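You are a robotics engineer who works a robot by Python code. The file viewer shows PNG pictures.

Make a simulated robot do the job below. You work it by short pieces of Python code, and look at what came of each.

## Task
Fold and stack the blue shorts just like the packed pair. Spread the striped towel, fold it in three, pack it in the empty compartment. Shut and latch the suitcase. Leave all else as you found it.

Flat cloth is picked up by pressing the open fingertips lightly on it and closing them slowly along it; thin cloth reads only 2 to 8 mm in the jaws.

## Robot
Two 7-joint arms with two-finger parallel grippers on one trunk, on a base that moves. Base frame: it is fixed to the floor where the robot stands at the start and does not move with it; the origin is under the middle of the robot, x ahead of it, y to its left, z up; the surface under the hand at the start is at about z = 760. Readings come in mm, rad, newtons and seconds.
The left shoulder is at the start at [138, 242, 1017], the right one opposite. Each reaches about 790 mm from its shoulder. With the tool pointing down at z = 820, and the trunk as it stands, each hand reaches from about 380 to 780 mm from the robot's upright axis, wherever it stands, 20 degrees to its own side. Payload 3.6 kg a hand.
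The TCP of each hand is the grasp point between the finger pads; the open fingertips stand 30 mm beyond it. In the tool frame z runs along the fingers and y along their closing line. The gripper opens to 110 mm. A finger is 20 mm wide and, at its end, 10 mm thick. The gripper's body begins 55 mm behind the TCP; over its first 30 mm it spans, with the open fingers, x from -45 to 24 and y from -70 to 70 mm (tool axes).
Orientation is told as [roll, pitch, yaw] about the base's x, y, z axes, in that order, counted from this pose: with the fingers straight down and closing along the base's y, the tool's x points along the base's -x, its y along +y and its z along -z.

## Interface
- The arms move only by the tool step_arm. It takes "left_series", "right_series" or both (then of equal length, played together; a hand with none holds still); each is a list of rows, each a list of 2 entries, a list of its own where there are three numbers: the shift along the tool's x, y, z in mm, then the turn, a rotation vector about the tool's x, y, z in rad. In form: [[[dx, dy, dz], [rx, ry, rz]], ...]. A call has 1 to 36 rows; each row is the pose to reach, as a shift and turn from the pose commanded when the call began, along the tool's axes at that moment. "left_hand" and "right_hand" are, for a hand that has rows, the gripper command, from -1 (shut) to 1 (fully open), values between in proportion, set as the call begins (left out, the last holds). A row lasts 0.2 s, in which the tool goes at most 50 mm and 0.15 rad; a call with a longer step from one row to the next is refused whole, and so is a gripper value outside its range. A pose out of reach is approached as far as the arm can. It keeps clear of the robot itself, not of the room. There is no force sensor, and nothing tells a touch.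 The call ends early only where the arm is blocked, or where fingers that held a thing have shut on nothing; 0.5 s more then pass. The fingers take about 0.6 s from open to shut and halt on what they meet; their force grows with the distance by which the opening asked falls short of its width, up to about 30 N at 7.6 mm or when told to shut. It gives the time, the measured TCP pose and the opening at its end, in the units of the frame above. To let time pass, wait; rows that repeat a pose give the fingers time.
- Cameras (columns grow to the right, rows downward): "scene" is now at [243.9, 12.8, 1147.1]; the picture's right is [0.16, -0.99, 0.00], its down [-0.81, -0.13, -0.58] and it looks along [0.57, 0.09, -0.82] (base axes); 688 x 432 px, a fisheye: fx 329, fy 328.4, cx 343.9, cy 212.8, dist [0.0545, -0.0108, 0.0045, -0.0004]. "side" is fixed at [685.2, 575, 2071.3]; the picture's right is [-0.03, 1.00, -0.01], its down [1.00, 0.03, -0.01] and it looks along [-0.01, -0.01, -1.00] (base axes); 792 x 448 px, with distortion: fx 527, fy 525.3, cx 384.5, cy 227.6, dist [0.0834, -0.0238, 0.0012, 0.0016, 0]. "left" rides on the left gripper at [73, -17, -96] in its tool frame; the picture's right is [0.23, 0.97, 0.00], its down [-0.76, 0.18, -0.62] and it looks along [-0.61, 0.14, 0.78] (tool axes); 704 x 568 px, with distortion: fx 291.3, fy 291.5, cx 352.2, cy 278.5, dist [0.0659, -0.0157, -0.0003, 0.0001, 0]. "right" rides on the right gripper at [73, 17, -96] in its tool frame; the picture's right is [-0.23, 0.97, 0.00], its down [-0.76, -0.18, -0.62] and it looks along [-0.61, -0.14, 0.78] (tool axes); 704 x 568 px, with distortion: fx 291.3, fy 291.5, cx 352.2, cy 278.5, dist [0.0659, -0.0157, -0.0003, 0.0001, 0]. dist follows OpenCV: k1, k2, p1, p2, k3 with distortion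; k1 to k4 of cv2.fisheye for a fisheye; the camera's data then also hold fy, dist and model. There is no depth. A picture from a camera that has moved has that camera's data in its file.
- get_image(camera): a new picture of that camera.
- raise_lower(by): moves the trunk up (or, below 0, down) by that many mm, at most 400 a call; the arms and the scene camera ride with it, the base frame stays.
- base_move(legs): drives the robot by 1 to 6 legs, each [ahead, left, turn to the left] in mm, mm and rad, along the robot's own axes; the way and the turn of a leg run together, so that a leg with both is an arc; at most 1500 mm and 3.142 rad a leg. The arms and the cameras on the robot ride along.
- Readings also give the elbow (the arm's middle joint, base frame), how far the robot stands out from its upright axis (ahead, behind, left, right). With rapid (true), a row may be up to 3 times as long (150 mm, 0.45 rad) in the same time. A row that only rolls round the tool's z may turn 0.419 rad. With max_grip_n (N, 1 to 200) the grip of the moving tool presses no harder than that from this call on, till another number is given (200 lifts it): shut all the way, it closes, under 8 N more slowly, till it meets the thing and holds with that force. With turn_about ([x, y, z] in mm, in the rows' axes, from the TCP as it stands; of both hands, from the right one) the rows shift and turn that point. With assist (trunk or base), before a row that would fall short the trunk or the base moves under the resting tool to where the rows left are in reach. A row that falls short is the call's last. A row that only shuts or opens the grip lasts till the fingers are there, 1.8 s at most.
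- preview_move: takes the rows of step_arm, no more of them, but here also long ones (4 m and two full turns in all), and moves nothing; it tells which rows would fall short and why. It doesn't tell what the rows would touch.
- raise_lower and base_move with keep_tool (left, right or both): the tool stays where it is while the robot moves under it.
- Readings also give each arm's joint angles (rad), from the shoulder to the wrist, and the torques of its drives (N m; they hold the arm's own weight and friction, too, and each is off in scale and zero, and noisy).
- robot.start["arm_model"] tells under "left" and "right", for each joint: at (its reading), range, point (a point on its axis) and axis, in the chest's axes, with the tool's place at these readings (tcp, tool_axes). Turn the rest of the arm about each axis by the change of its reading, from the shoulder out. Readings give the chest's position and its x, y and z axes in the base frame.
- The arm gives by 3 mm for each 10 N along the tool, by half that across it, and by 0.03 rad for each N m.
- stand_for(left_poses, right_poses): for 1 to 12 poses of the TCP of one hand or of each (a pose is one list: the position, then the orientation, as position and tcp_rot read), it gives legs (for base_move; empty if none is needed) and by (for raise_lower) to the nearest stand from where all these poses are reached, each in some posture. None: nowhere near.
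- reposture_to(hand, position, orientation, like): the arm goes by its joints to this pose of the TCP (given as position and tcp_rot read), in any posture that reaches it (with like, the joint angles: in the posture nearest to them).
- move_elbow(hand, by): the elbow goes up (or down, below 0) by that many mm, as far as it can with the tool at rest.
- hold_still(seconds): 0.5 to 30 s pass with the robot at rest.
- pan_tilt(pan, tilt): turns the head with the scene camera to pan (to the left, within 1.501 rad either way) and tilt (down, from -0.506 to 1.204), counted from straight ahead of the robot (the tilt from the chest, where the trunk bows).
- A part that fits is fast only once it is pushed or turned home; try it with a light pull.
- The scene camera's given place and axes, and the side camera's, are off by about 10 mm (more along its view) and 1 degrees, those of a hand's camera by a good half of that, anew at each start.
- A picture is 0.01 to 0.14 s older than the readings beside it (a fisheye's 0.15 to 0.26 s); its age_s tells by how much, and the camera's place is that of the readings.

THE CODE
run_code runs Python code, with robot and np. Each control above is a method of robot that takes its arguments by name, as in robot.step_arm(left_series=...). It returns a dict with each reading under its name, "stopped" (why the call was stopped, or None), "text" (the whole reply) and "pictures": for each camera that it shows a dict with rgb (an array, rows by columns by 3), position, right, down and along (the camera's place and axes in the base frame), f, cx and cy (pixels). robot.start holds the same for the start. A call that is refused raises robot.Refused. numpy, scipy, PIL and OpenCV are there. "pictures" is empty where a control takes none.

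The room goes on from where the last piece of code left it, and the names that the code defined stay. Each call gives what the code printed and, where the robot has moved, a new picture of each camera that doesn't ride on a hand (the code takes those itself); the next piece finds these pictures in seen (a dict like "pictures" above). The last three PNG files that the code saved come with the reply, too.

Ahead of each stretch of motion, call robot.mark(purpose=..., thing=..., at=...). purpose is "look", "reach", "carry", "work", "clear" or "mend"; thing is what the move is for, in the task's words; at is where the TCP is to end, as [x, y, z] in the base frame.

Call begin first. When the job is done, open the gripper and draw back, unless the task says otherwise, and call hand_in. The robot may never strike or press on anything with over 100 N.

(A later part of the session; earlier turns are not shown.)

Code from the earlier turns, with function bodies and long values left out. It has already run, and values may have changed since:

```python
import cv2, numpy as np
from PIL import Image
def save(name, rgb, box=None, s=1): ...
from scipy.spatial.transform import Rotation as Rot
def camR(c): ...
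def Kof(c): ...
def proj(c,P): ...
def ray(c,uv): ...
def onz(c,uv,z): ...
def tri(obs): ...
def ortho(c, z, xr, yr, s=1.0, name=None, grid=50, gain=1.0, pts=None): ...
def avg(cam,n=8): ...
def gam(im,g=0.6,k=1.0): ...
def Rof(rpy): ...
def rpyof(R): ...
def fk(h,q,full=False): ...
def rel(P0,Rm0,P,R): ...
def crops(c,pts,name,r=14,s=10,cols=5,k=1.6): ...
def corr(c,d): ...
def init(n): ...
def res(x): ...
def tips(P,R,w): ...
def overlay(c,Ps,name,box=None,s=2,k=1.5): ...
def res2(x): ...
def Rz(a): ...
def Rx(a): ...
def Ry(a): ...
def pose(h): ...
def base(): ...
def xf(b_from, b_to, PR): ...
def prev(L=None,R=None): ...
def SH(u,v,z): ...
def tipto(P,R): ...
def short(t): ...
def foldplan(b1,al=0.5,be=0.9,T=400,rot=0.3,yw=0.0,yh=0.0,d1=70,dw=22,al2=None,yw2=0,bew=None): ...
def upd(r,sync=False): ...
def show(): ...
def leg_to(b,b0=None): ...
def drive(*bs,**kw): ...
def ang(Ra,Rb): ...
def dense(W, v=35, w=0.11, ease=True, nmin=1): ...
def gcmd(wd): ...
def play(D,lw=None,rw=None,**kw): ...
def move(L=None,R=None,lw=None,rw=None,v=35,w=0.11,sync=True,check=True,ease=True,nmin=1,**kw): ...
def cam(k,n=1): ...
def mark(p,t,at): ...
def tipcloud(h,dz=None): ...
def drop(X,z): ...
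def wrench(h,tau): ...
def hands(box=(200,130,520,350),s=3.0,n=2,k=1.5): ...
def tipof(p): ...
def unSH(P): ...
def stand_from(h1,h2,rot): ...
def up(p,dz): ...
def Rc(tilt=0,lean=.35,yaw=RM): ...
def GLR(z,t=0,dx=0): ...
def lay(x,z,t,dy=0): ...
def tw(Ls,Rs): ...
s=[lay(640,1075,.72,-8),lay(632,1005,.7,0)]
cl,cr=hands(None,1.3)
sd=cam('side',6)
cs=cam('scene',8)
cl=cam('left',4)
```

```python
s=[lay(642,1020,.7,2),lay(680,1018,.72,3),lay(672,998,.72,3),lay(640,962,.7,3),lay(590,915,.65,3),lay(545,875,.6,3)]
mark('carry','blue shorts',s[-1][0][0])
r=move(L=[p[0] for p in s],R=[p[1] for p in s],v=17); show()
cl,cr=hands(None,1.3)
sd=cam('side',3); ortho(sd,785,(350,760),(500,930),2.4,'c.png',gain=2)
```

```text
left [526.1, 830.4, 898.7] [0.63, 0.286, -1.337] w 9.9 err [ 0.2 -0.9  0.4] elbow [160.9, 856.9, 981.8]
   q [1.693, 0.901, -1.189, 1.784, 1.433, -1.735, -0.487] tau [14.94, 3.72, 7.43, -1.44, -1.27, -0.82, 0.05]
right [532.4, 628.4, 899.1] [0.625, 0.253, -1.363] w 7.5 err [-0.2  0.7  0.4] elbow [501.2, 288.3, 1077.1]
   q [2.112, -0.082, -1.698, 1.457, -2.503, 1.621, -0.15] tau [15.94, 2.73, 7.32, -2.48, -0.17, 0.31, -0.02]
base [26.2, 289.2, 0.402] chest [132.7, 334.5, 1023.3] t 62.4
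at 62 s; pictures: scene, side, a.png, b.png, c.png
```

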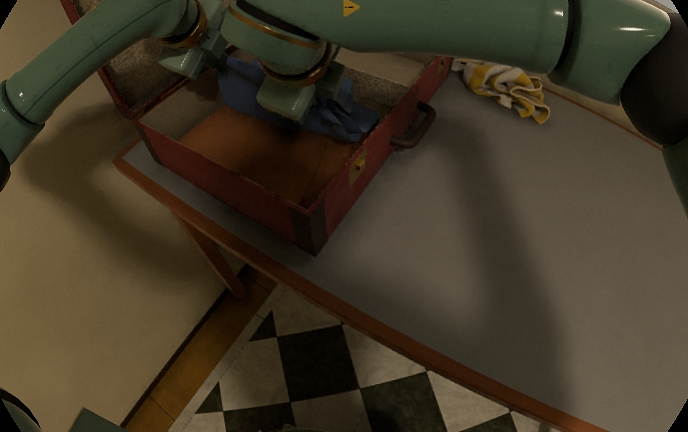

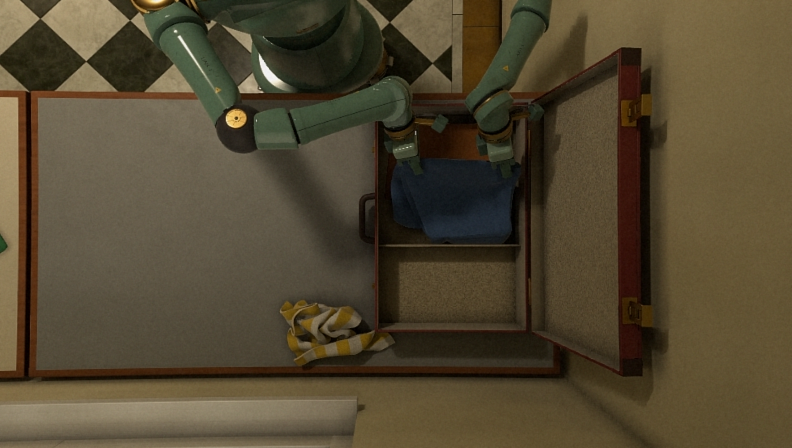

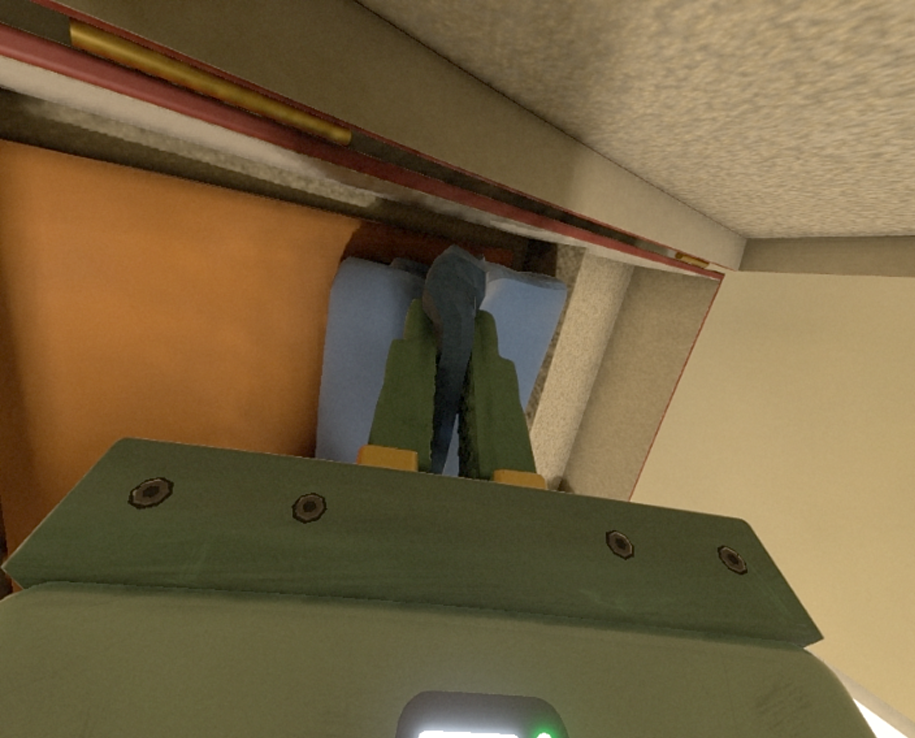

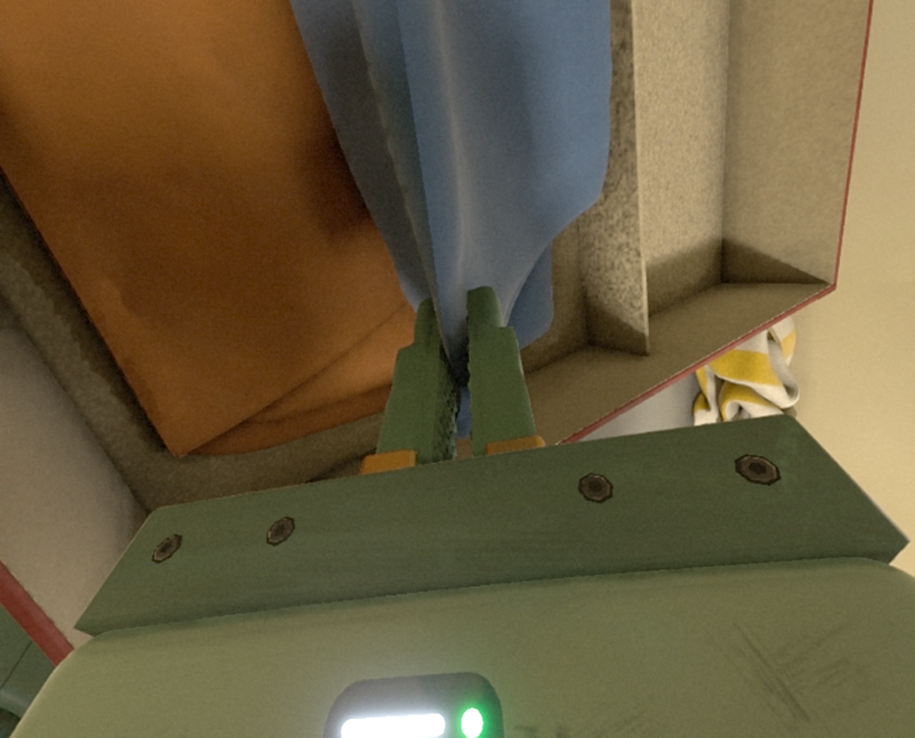

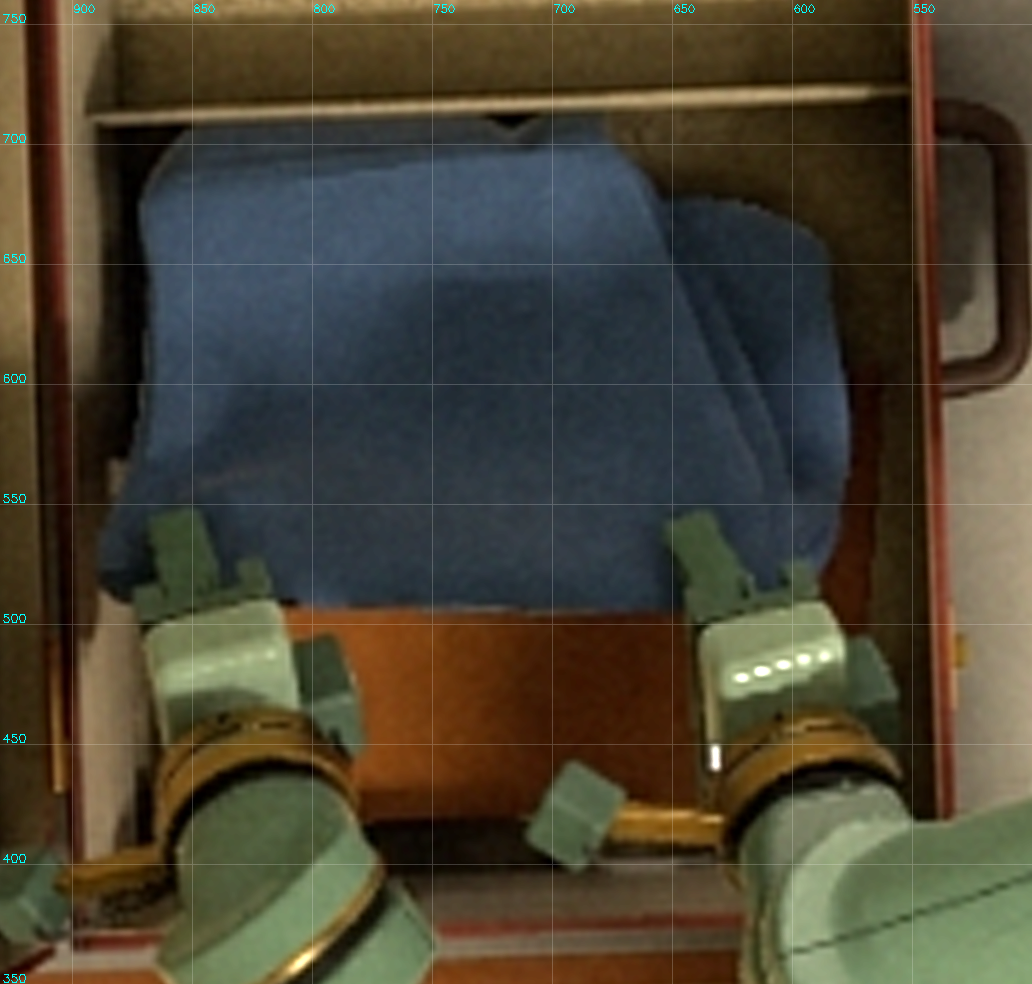

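```python
s=[lay(497,835,.5,3),lay(456,803,.42,3)]
print([ (p[0][0]+p[0][1]@np.array([73,-17,-96])).round(0) for p in s])
mark('carry','blue shorts',s[-1][0][0])
r=move(L=[p[0] for p in s],R=[p[1] for p in s],v=15); show()
cl,cr=hands(None,1.3)
sd=cam('side',3); ortho(sd,785,(350,760),(500,930),2.4,'c.png',gain=2)
```

```text
[array([409., 863., 953.]), array([378., 862., 927.])]
left [441.4, 827.2, 832.6] [0.426, 0.309, -1.387] w 9.9 err [ 0.  -1.2  3.9] elbow [106.0, 870.1, 973.0]
   q [1.595, 1.075, -1.253, 1.993, 1.531, -1.817, -0.405] tau [8.2, 6.52, 4.66, -1.87, -1.17, -1.11, -0.06]
right [447.9, 624.5, 831.0] [0.433, 0.274, -1.412] w 7.8 err [-0.2 -0.3  1.8] elbow [494.9, 304.9, 1035.9]
   q [1.981, -0.141, -1.702, 1.567, -2.501, 1.641, 0.03] tau [13.38, 1.37, 6.49, 0.09, 1.06, 0.85, 0.0]
base [26.2, 289.1, 0.402] chest [132.3, 334.0, 1023.5] t 64.6
at 65 s; pictures: scene, side, a.png, b.png, c.png
```

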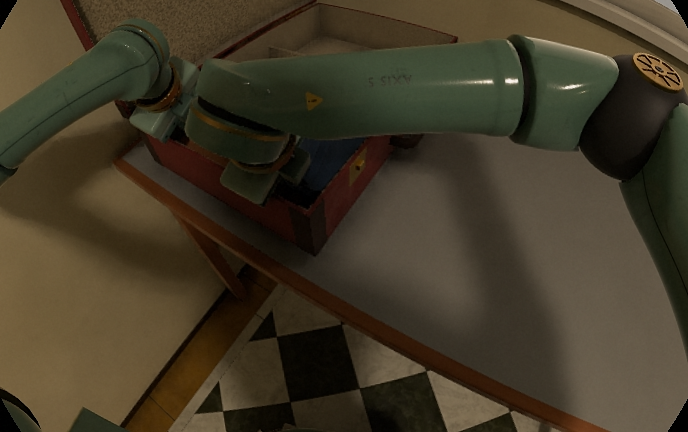

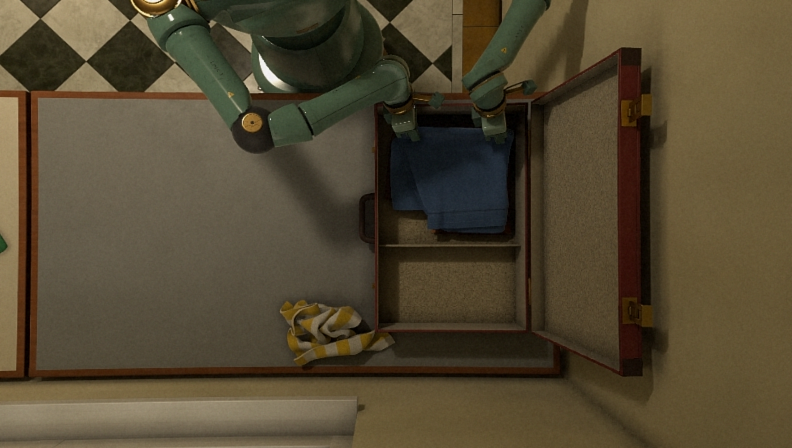

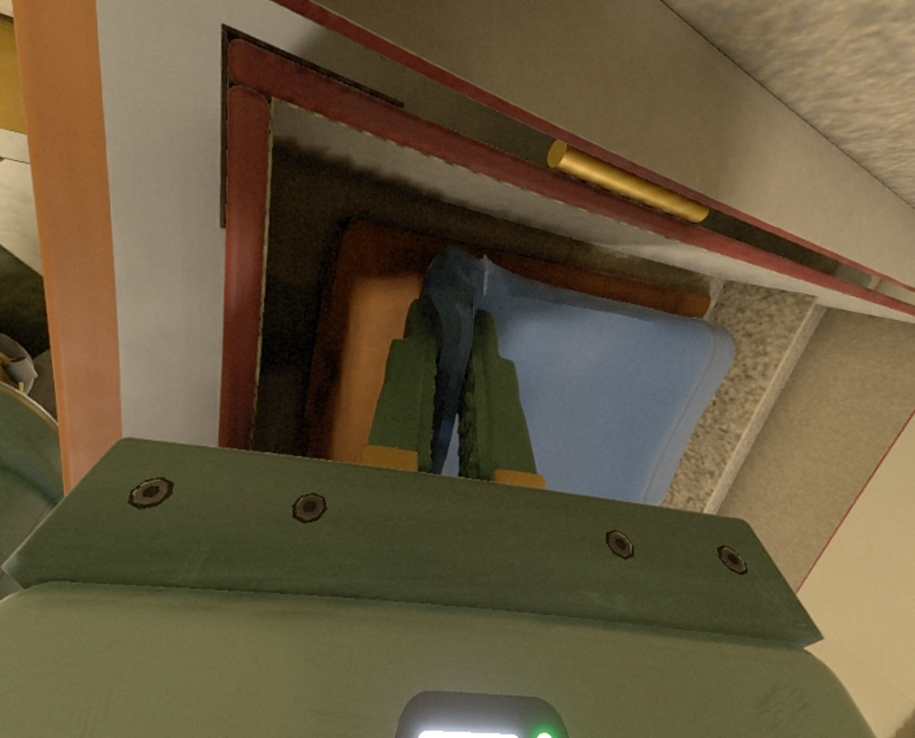

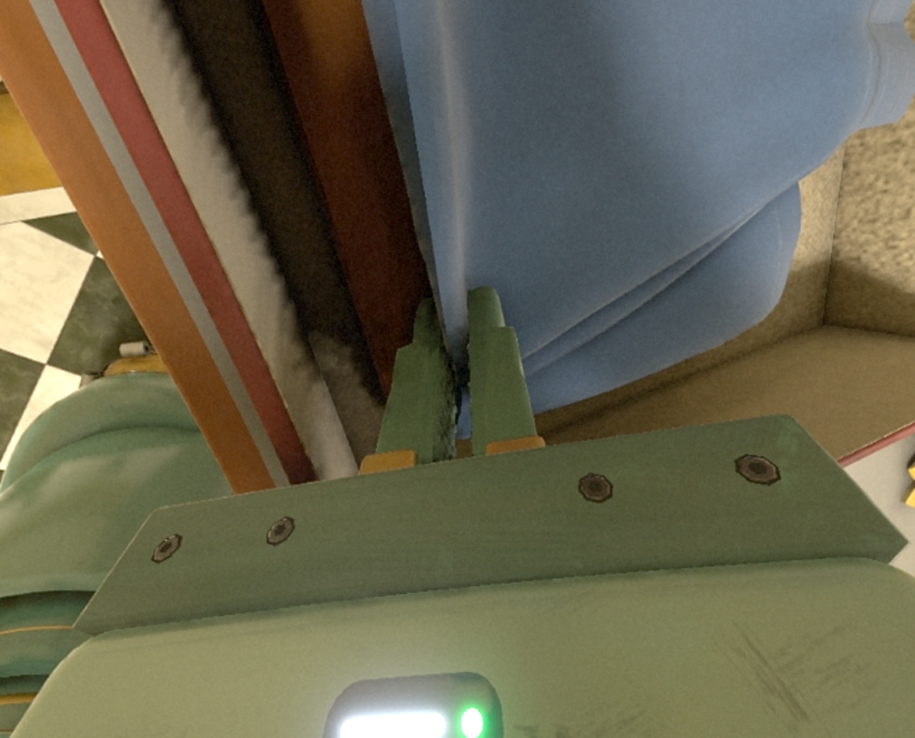

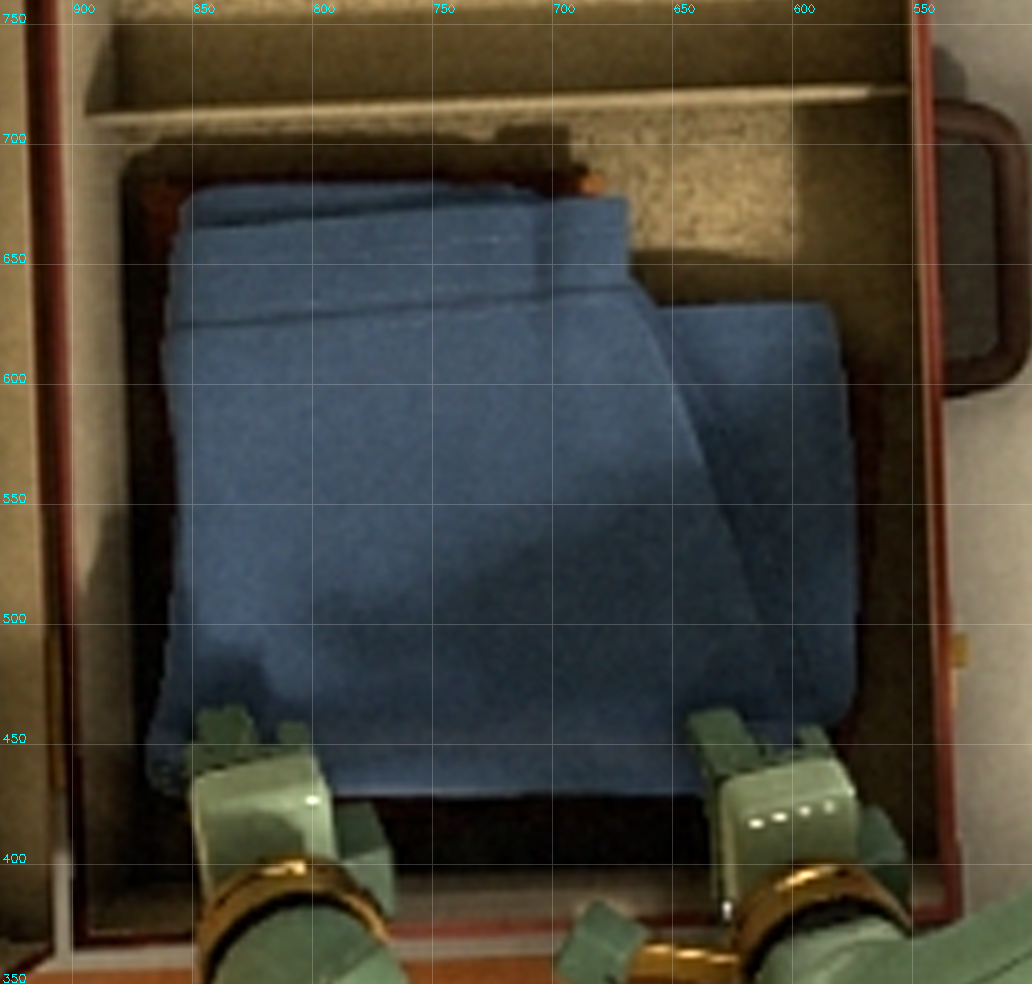

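```python
s=[lay(455,810,.42,3),lay(454,812,.42,3)]
mark('clear','blue shorts',lay(440,900,.3,-40)[0][0])
r=play({'left':[p[0] for p in s],'right':[p[1] for p in s]},26,26,max_grip_n=200); show()
s=[lay(440,845,.38,-4),lay(440,900,.3,-40)]
r=move(L=[p[0] for p in s],R=[p[1] for p in s],v=22); show()
cl,cr=hands(None,1.3)
sd=cam('side',3); ortho(sd,790,(350,760),(500,930),2.4,'c.png',gain=2)
```

```text
left [439.2, 829.8, 837.7] [0.44, 0.323, -1.382] w 26.0 err [-0.2  1.5 -0. ] elbow [103.1, 870.9, 975.0]
   q [1.6, 1.087, -1.25, 2.009, 1.522, -1.826, -0.4] tau [11.92, 3.5, 7.31, 0.72, -0.6, -0.13, -0.02]
right [445.2, 622.8, 839.3] [0.433, 0.274, -1.412] w 25.7 err [-0.9 -1.9  1.1] elbow [495.9, 304.2, 1042.0]
   q [1.998, -0.138, -1.691, 1.585, -2.491, 1.655, 0.03] tau [15.09, 0.52, 8.06, -1.37, -0.47, -0.15, -0.02]
base [26.1, 289.2, 0.402] chest [132.6, 334.5, 1023.4] t 65.4
left [428.1, 785.1, 927.8] [0.318, 0.333, -1.431] w 26.0 err [-0.4  0.1  0.9] elbow [138.9, 866.0, 1027.1]
   q [1.923, 0.986, -1.312, 2.03, 2.037, -2.243, -0.131] tau [11.77, -0.42, 6.41, -0.84, -0.46, -0.17, -0.02]
right [435.5, 582.0, 927.8] [0.311, 0.277, -1.443] w 25.7 err [0.2 0.6 0.4] elbow [512.0, 266.0, 1086.9]
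   q [2.126, -0.003, -1.504, 1.712, -2.306, 1.799, -0.077] tau [15.01, 1.32, 7.77, -2.3, -0.37, -0.19, -0.02]
base [26.2, 289.2, 0.402] chest [132.7, 334.6, 1023.1] t 67.3
at 67 s; pictures: scene, side, a.png, b.png, c.png
```

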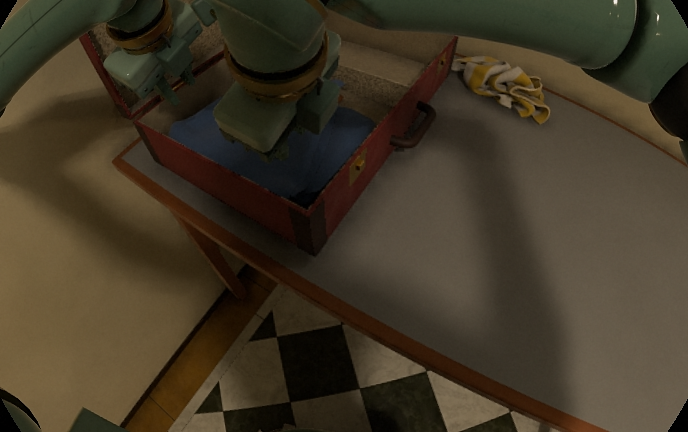

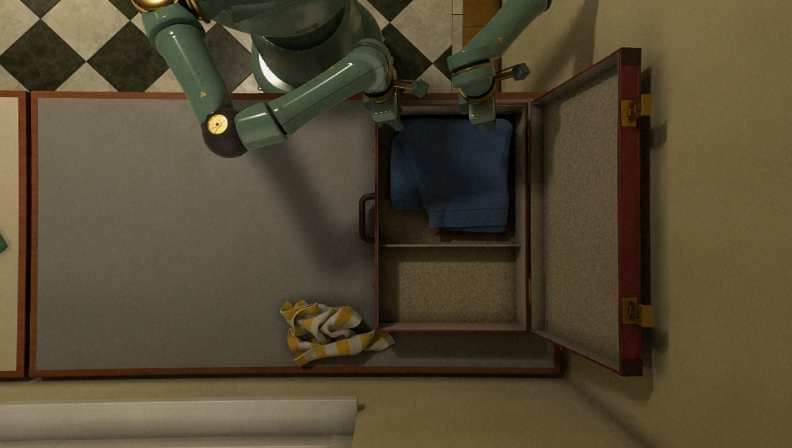

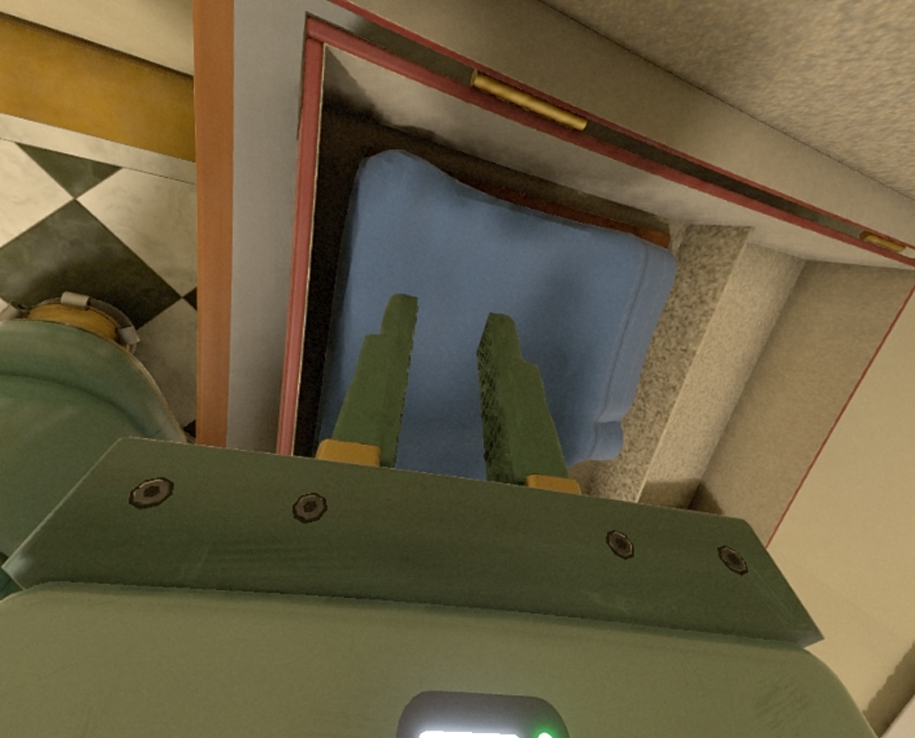

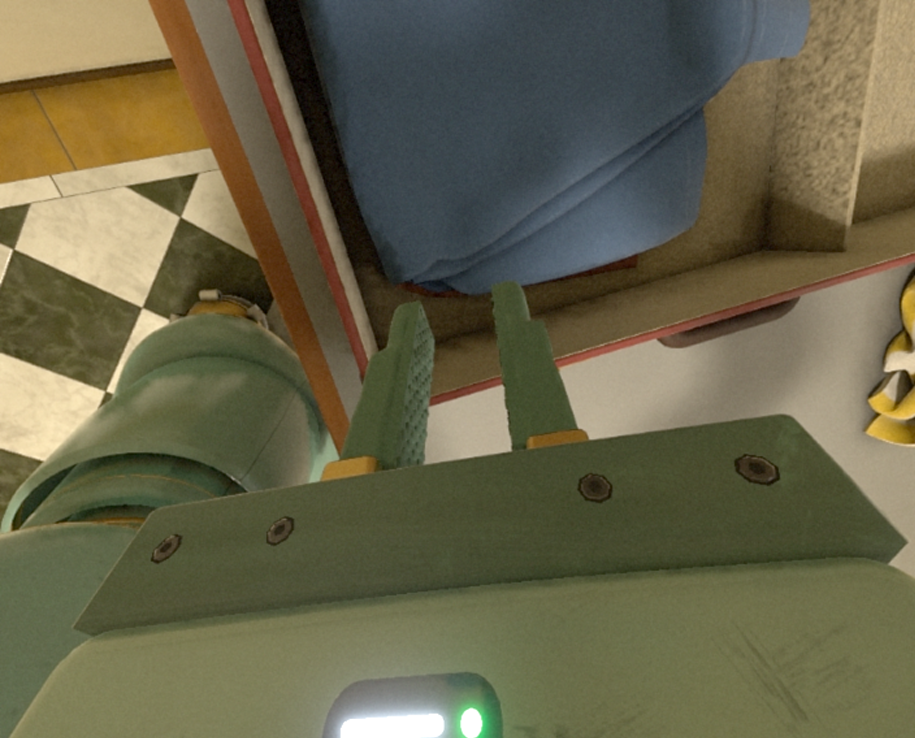

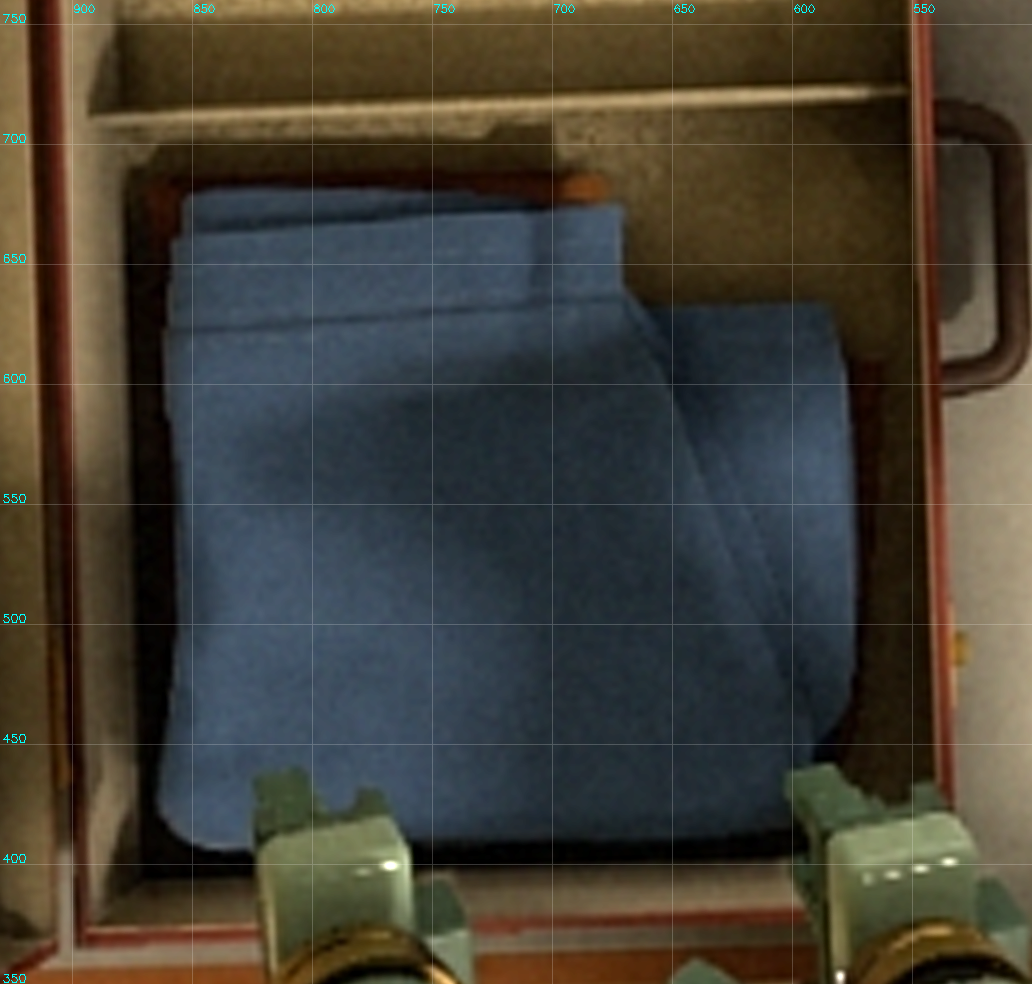

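```python
cs=cam('scene',8); cr=cam('right',5); sd=cam('side',8)
save('a.png',gam(cs['f32'],.5,2.8),(270,85,400,215),8)
save('b.png',gam(cr['f32'],.6,2.2),(280,0,630,240),4)
save('c.png',gam(sd['f32'],.55,3),(375,105,525,245),8)
print(tri([(cr,(541,84)),(sd,(420.5,210.5))]),tri([(cr,(535,173)),(sd,(395,210)),(cs,(376.5,122))]),tri([(cr,(617,40)),(sd,(429.5,228.5))]))
```

```text
(array([635.28285942, 652.24021915, 801.16864503]), [1.8, 1.8]) (array([637.02609914, 586.76197099, 791.51300489]), [4.2, 2.7, 3.9]) (array([678.46067442, 670.5796901 , 820.29717506]), [1.3, 1.3])
at 67 s; pictures: a.png, b.png, c.png
```

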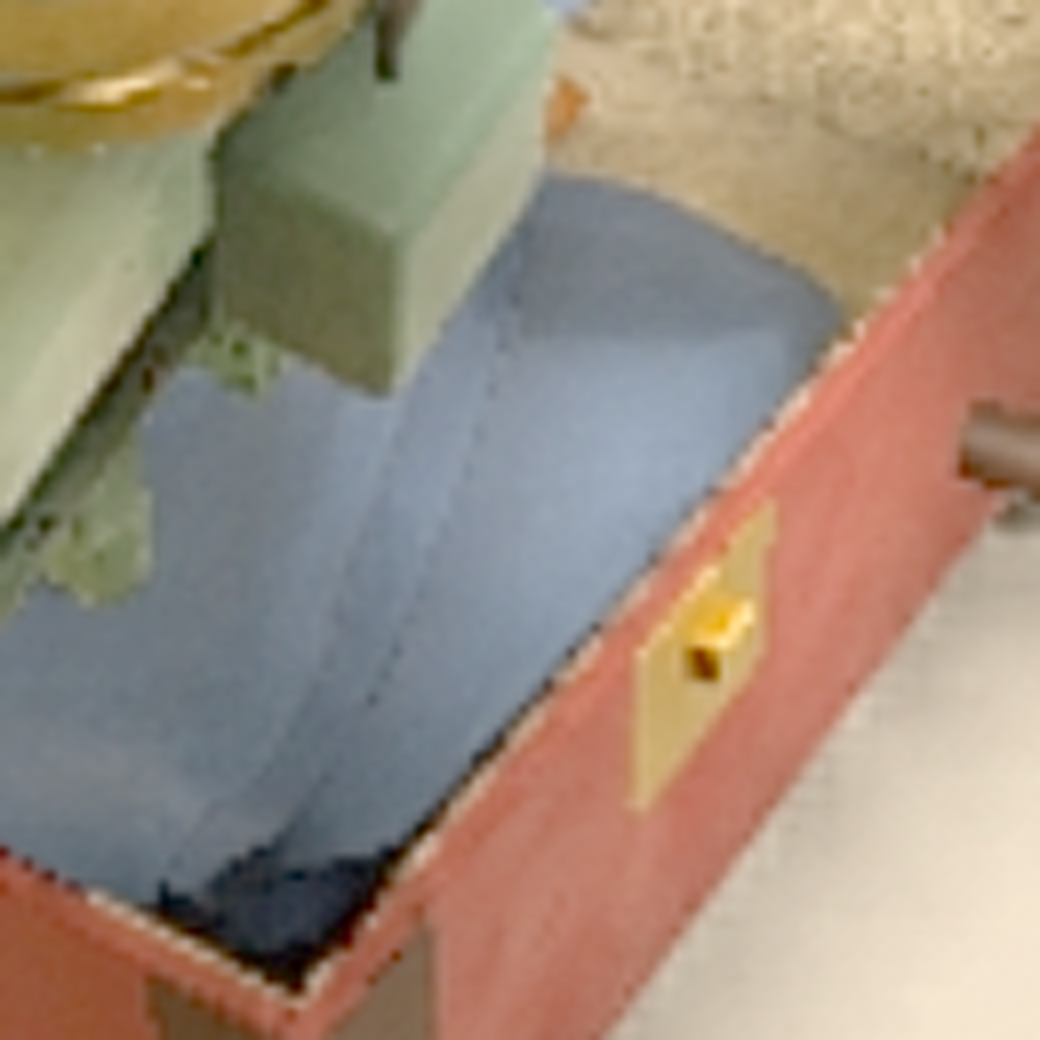

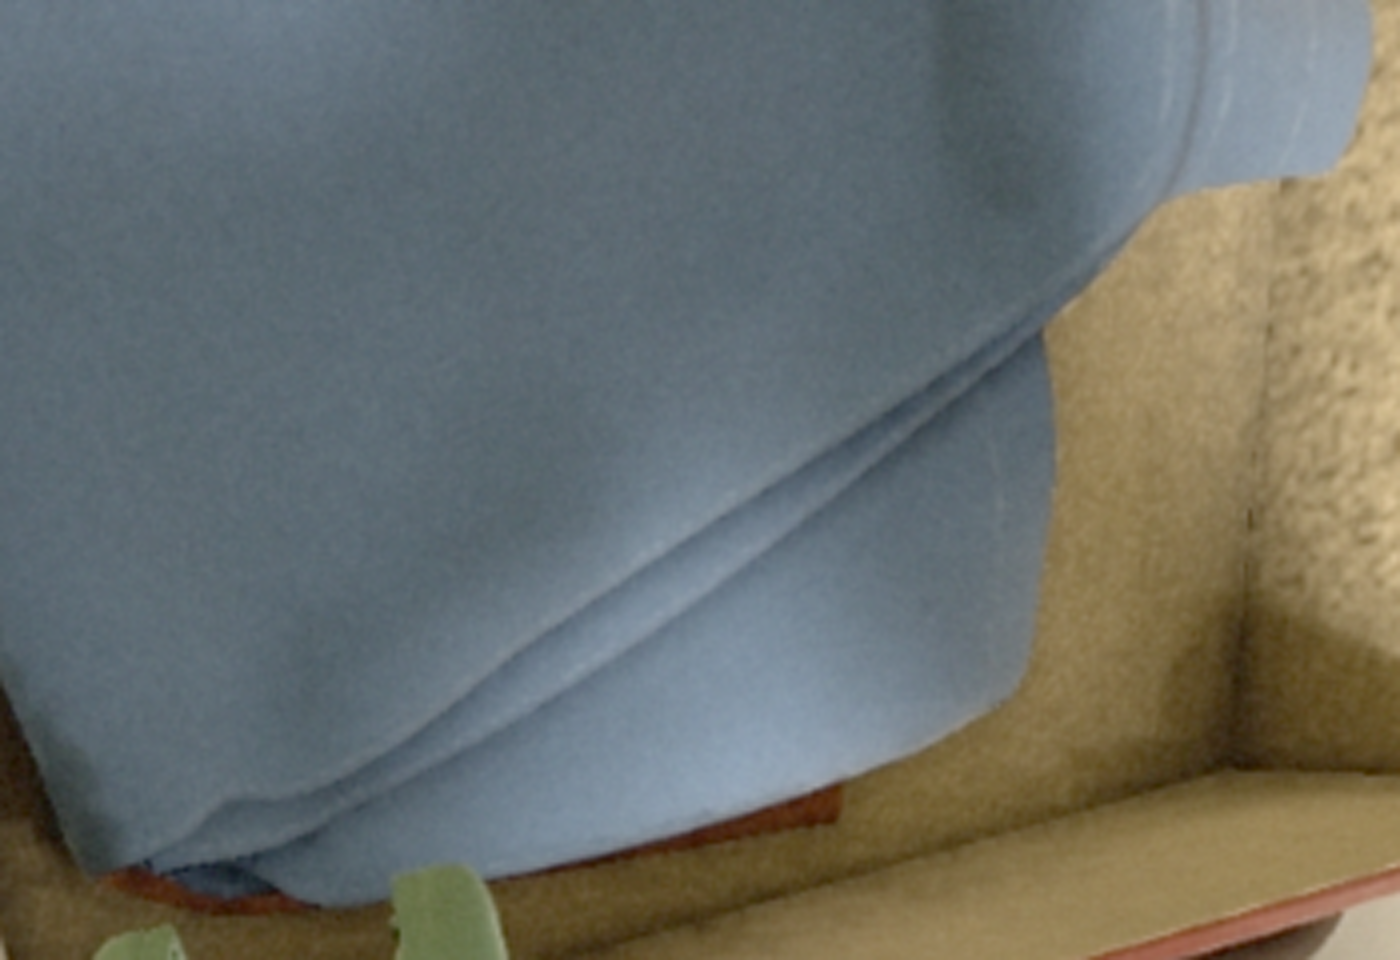

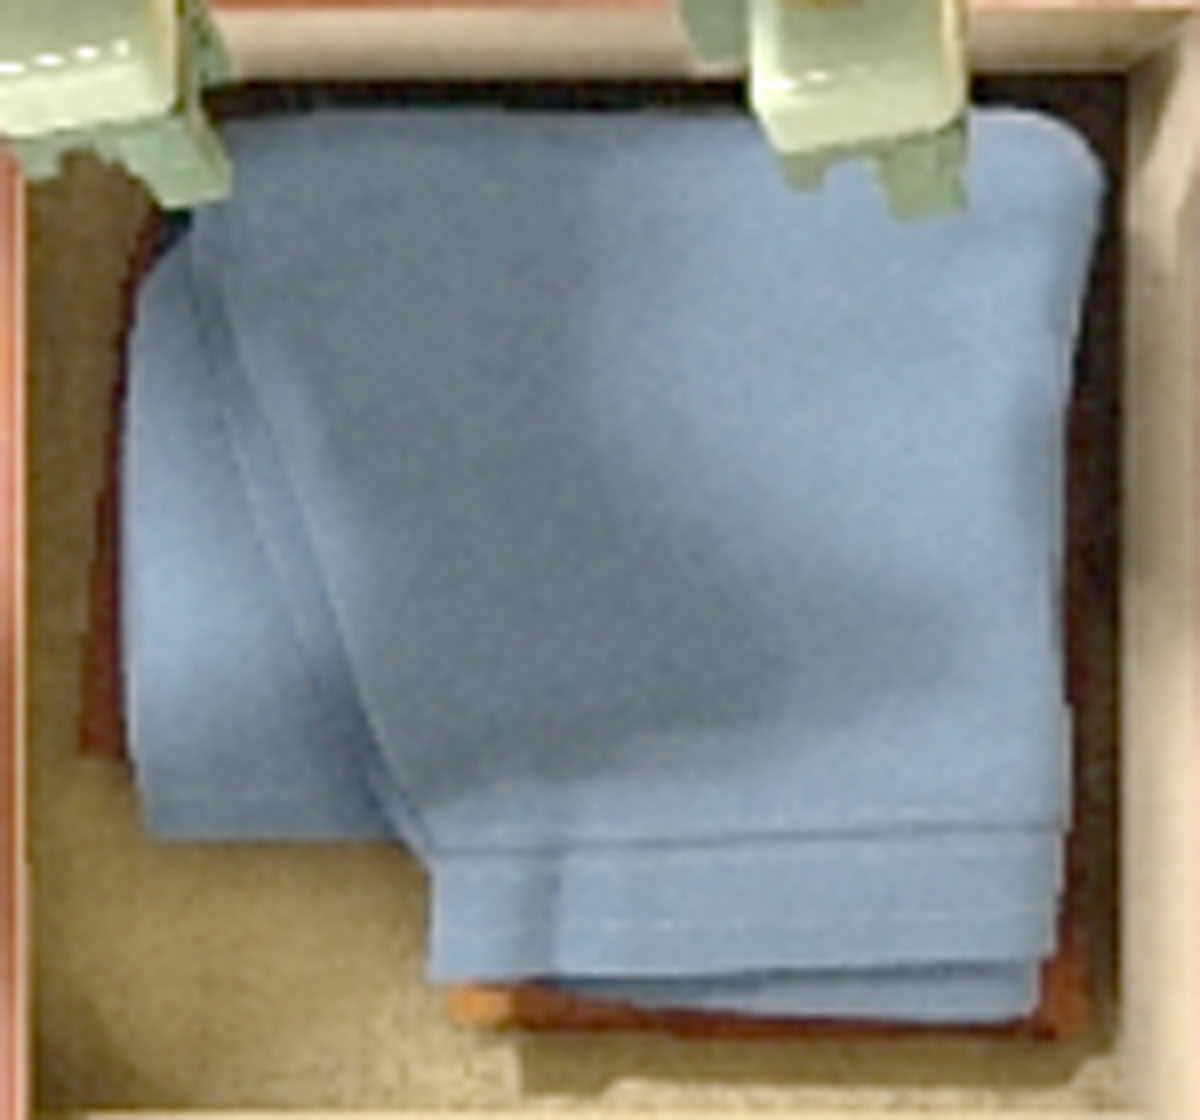

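```python
sd=cam('side',24); cs=cam('scene',24)
def sharp(im,s,k=1.2):
    b=cv2.resize(im.astype(np.float32),None,fx=s,fy=s,interpolation=cv2.INTER_LANCZOS4)
    return np.clip(b+k*(b-cv2.GaussianBlur(b,(0,0),s*0.9)),0,255)
Image.fromarray(gam(sharp(sd['f32'][292:374,272:402],11),.7,1.7)).save('a.png')
Image.fromarray(gam(sharp(cs['f32'][48:132,444:560],12),.7,1.9)).save('b.png')
```

```text
at 67 s; pictures: a.png, b.png
```

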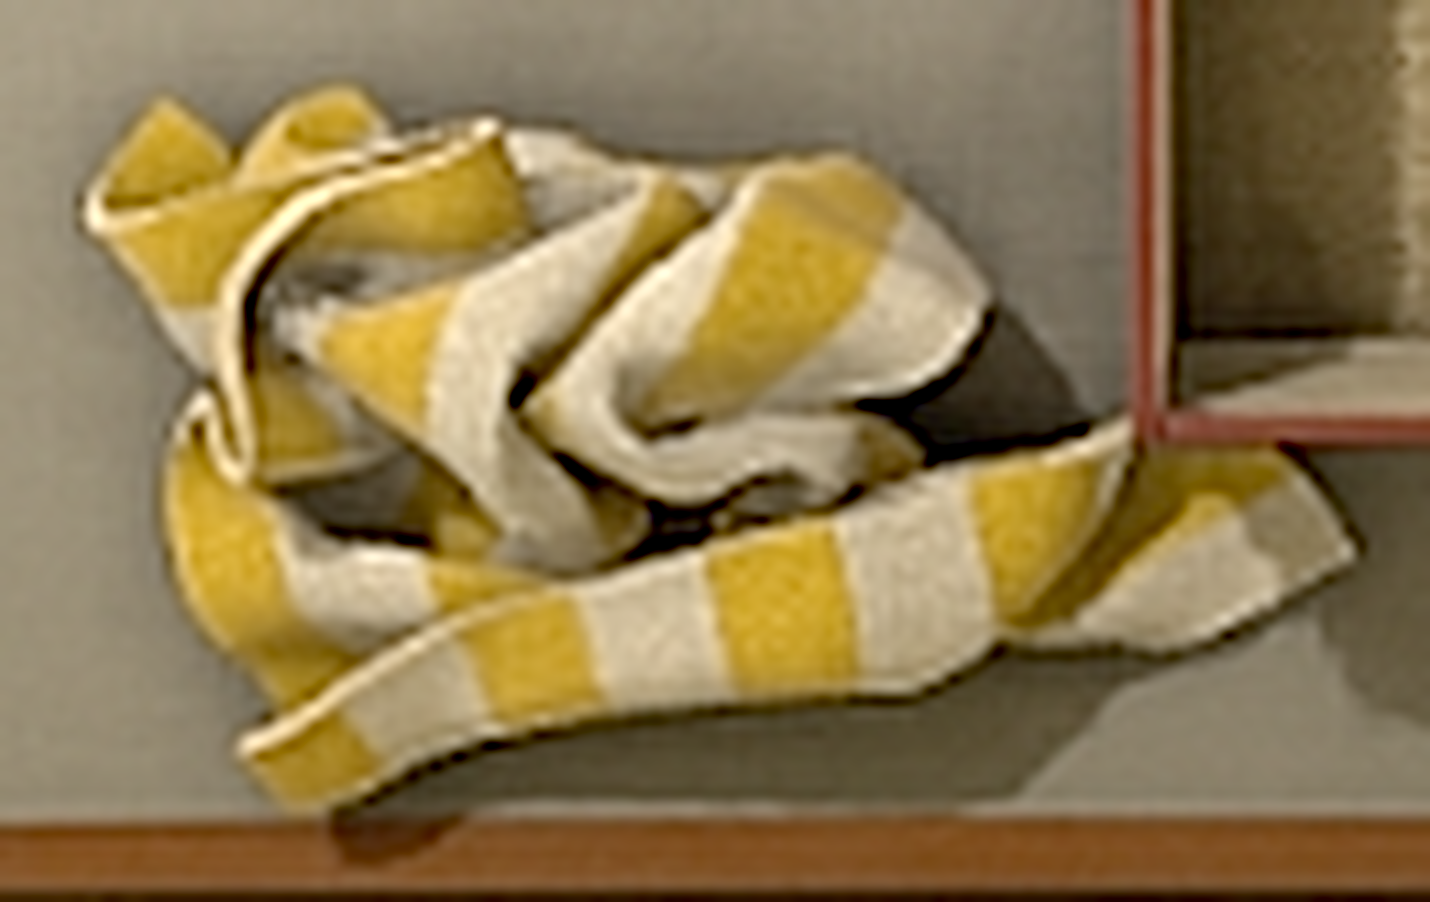

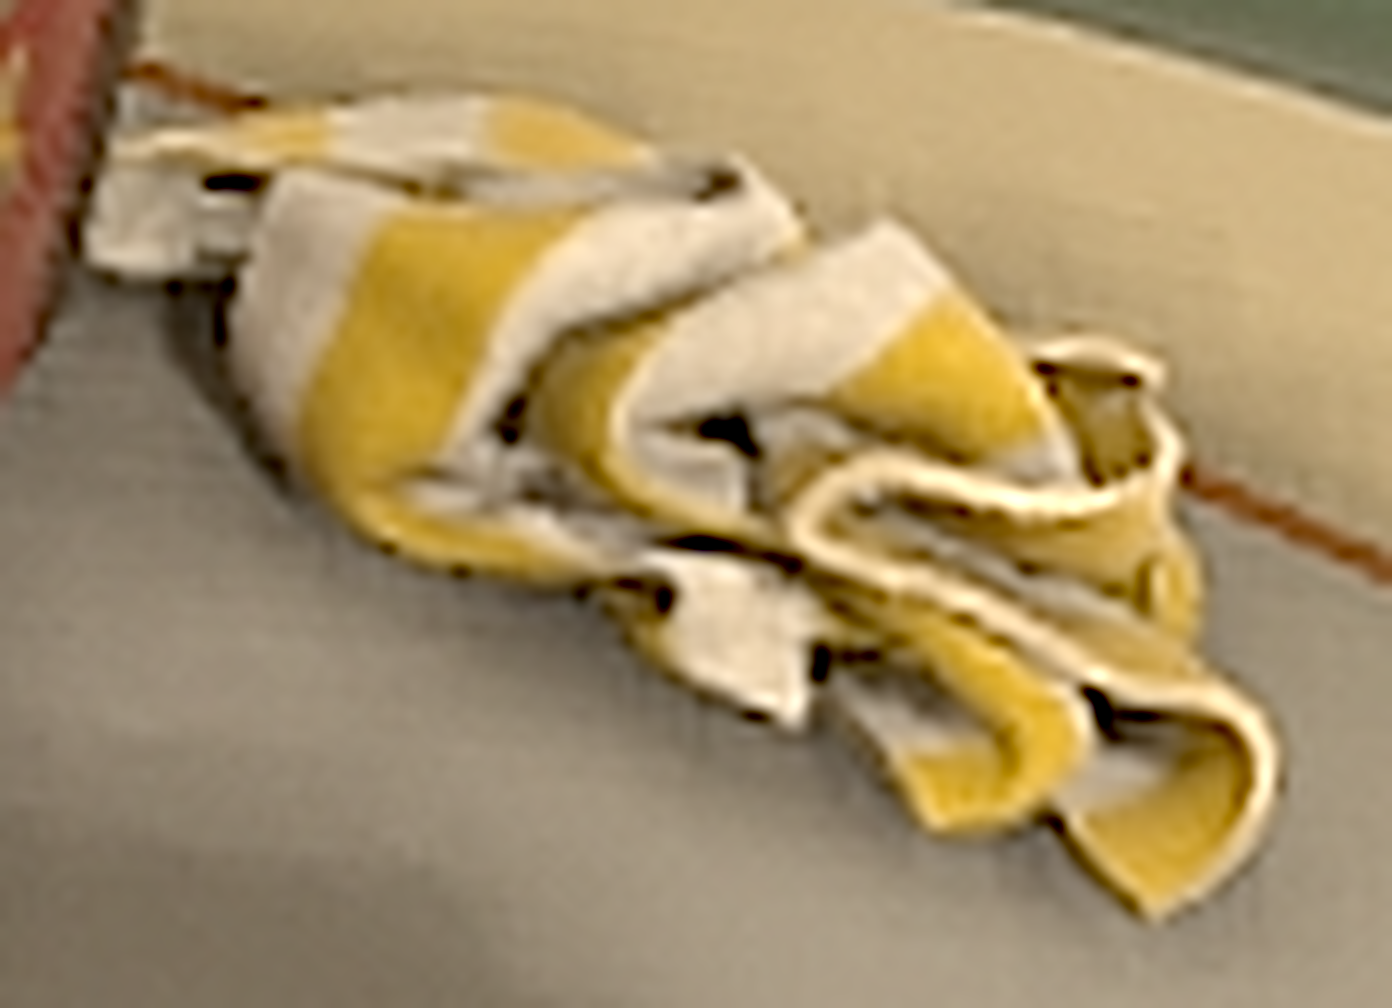

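```python
def sp(x,y): return (272+x/11-.5,292+y/11-.5)
def cp(x,y): return (444+x/12-.5,48+y/12-.5)
for n,a,b in [('A',(238,748),(1165,375)),('B',(163,97),(1158,918)),('bend',(1135,418),(115,152)),('e1',(705,545),(640,152)),('loop',(490,118),(790,520))]:
    print(n,tri([(sd,sp(*a)),(cs,cp(*b))]))
print('C',onz(sd,sp(1358,550),765), 'A-low',onz(sd,sp(300,810),785))
def Rdir(z,y):
    z=np.array(z,float); z/=np.linalg.norm(z); y=np.array(y,float); y-=z*(y@z); y/=np.linalg.norm(y)
    return np.stack([np.cross(y,z),y,z],1)
for b4 in [(100,310,.45),(100,280,.55),(110,250,.65)]:
  for z,y in [((.6,.35,-.7),(.75,0,.6)),((.5,.6,-.6),(.8,0,.6)),((.35,.35,-.85),(1,0,.3))]:
    R=Rdir(z,y); g=tipto([1000,372,790],R)
    print(b4,z,short(prev(None,[xf(b4,base(),up(g,80)),xf(b4,base(),g)])))
```

```text
A (array([1004.2218994 ,  356.58475024,  792.77884676]), [1.0, 1.0])
B (array([867.07274902, 327.66121164, 762.77037834]), [0.3, 0.3])
bend (array([926.52561298, 550.59349785, 791.03533873]), [1.4, 1.4])
e1 (array([951.74126423, 460.37807455, 817.41303333]), [2.2, 2.2])
loop (array([863.39080265, 409.26717621, 806.11979729]), [2.0, 2.0])
C [[959.39119458 599.51963108 765.        ]] A-low [[1019.32285275  368.32830165  785.        ]]
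(100, 310, 0.45) (0.6, 0.35, -0.7) every row is in reach
(100, 310, 0.45) (0.5, 0.6, -0.6) every row is in reach
(100, 310, 0.45) (0.35, 0.35, -0.85) right hand would fall short: row 1, 2 (row 1: the arm is stretched; short by 12.0 mm and 0.0 rad; the last pos
(100, 280, 0.55) (0.6, 0.35, -0.7) every row is in reach
(100, 280, 0.55) (0.5, 0.6, -0.6) every row is in reach
(100, 280, 0.55) (0.35, 0.35, -0.85) every row is in reach
(110, 250, 0.65) (0.6, 0.35, -0.7) every row is in reach
(110, 250, 0.65) (0.5, 0.6, -0.6) every row is in reach
(110, 250, 0.65) (0.35, 0.35, -0.85) every row is in reach
at 67 s; pictures: scene, side
```

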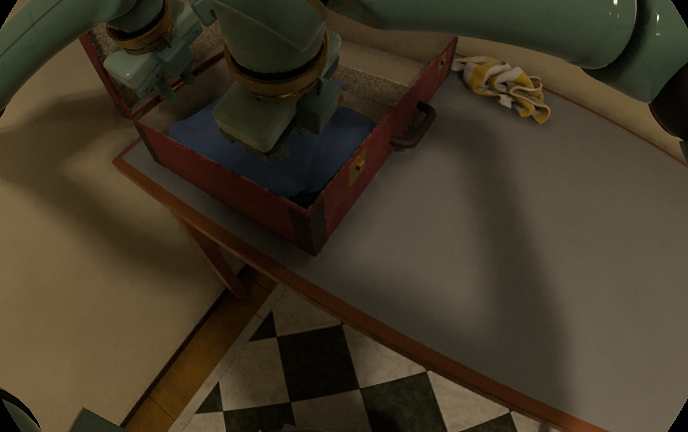

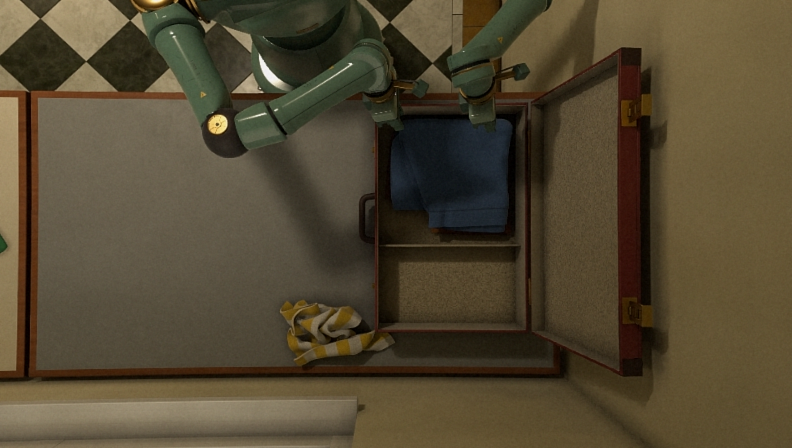

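```python
RA=Rdir((.42,.66,-.62),(.5,.3,.8)); PA=np.array([1003,368,793.])
preA=tipto(PA-85*RA[:,2],RA)
mark('reach','striped towel',preA[0])
r=drive((100,280,.55))
mid=tipto([720,420,915],Rot.from_rotvec(.55*Rot.from_matrix(RA@pose('right')[1].T).as_rotvec()).as_matrix()@pose('right')[1])
r=move(R=[mid,preA],rw=50,v=40); show()
cr=cam('right',4); save('a.png',gam(cr['f32'],.7,1.4),None,1.8)
```

```text
legs [[61.44, -42.03, 0.15]] took 1.5
left [423.8, 830.4, 927.5] [0.318, 0.334, -1.285] w 26.0 err [ 0.  -0.3 -0.1] elbow [126.0, 867.0, 1027.1]
   q [1.922, 0.986, -1.312, 2.03, 2.035, -2.243, -0.133] tau [12.32, -0.31, 6.76, -0.41, -0.37, -0.26, 0.05]
right [954.6, 292.7, 865.3] [0.881, 0.211, -0.736] w 49.7 err [-0.   0.7  0.9] elbow [625.0, 19.0, 988.1]
   q [1.716, 1.049, -1.367, 1.145, -1.473, 0.873, -2.089] tau [16.3, 2.08, 7.67, 0.62, 0.37, -0.38, 0.08]
base [96.2, 281.0, 0.553] chest [197.6, 341.1, 1022.8] t 73.2
at 73 s; pictures: scene, side, a.png
```

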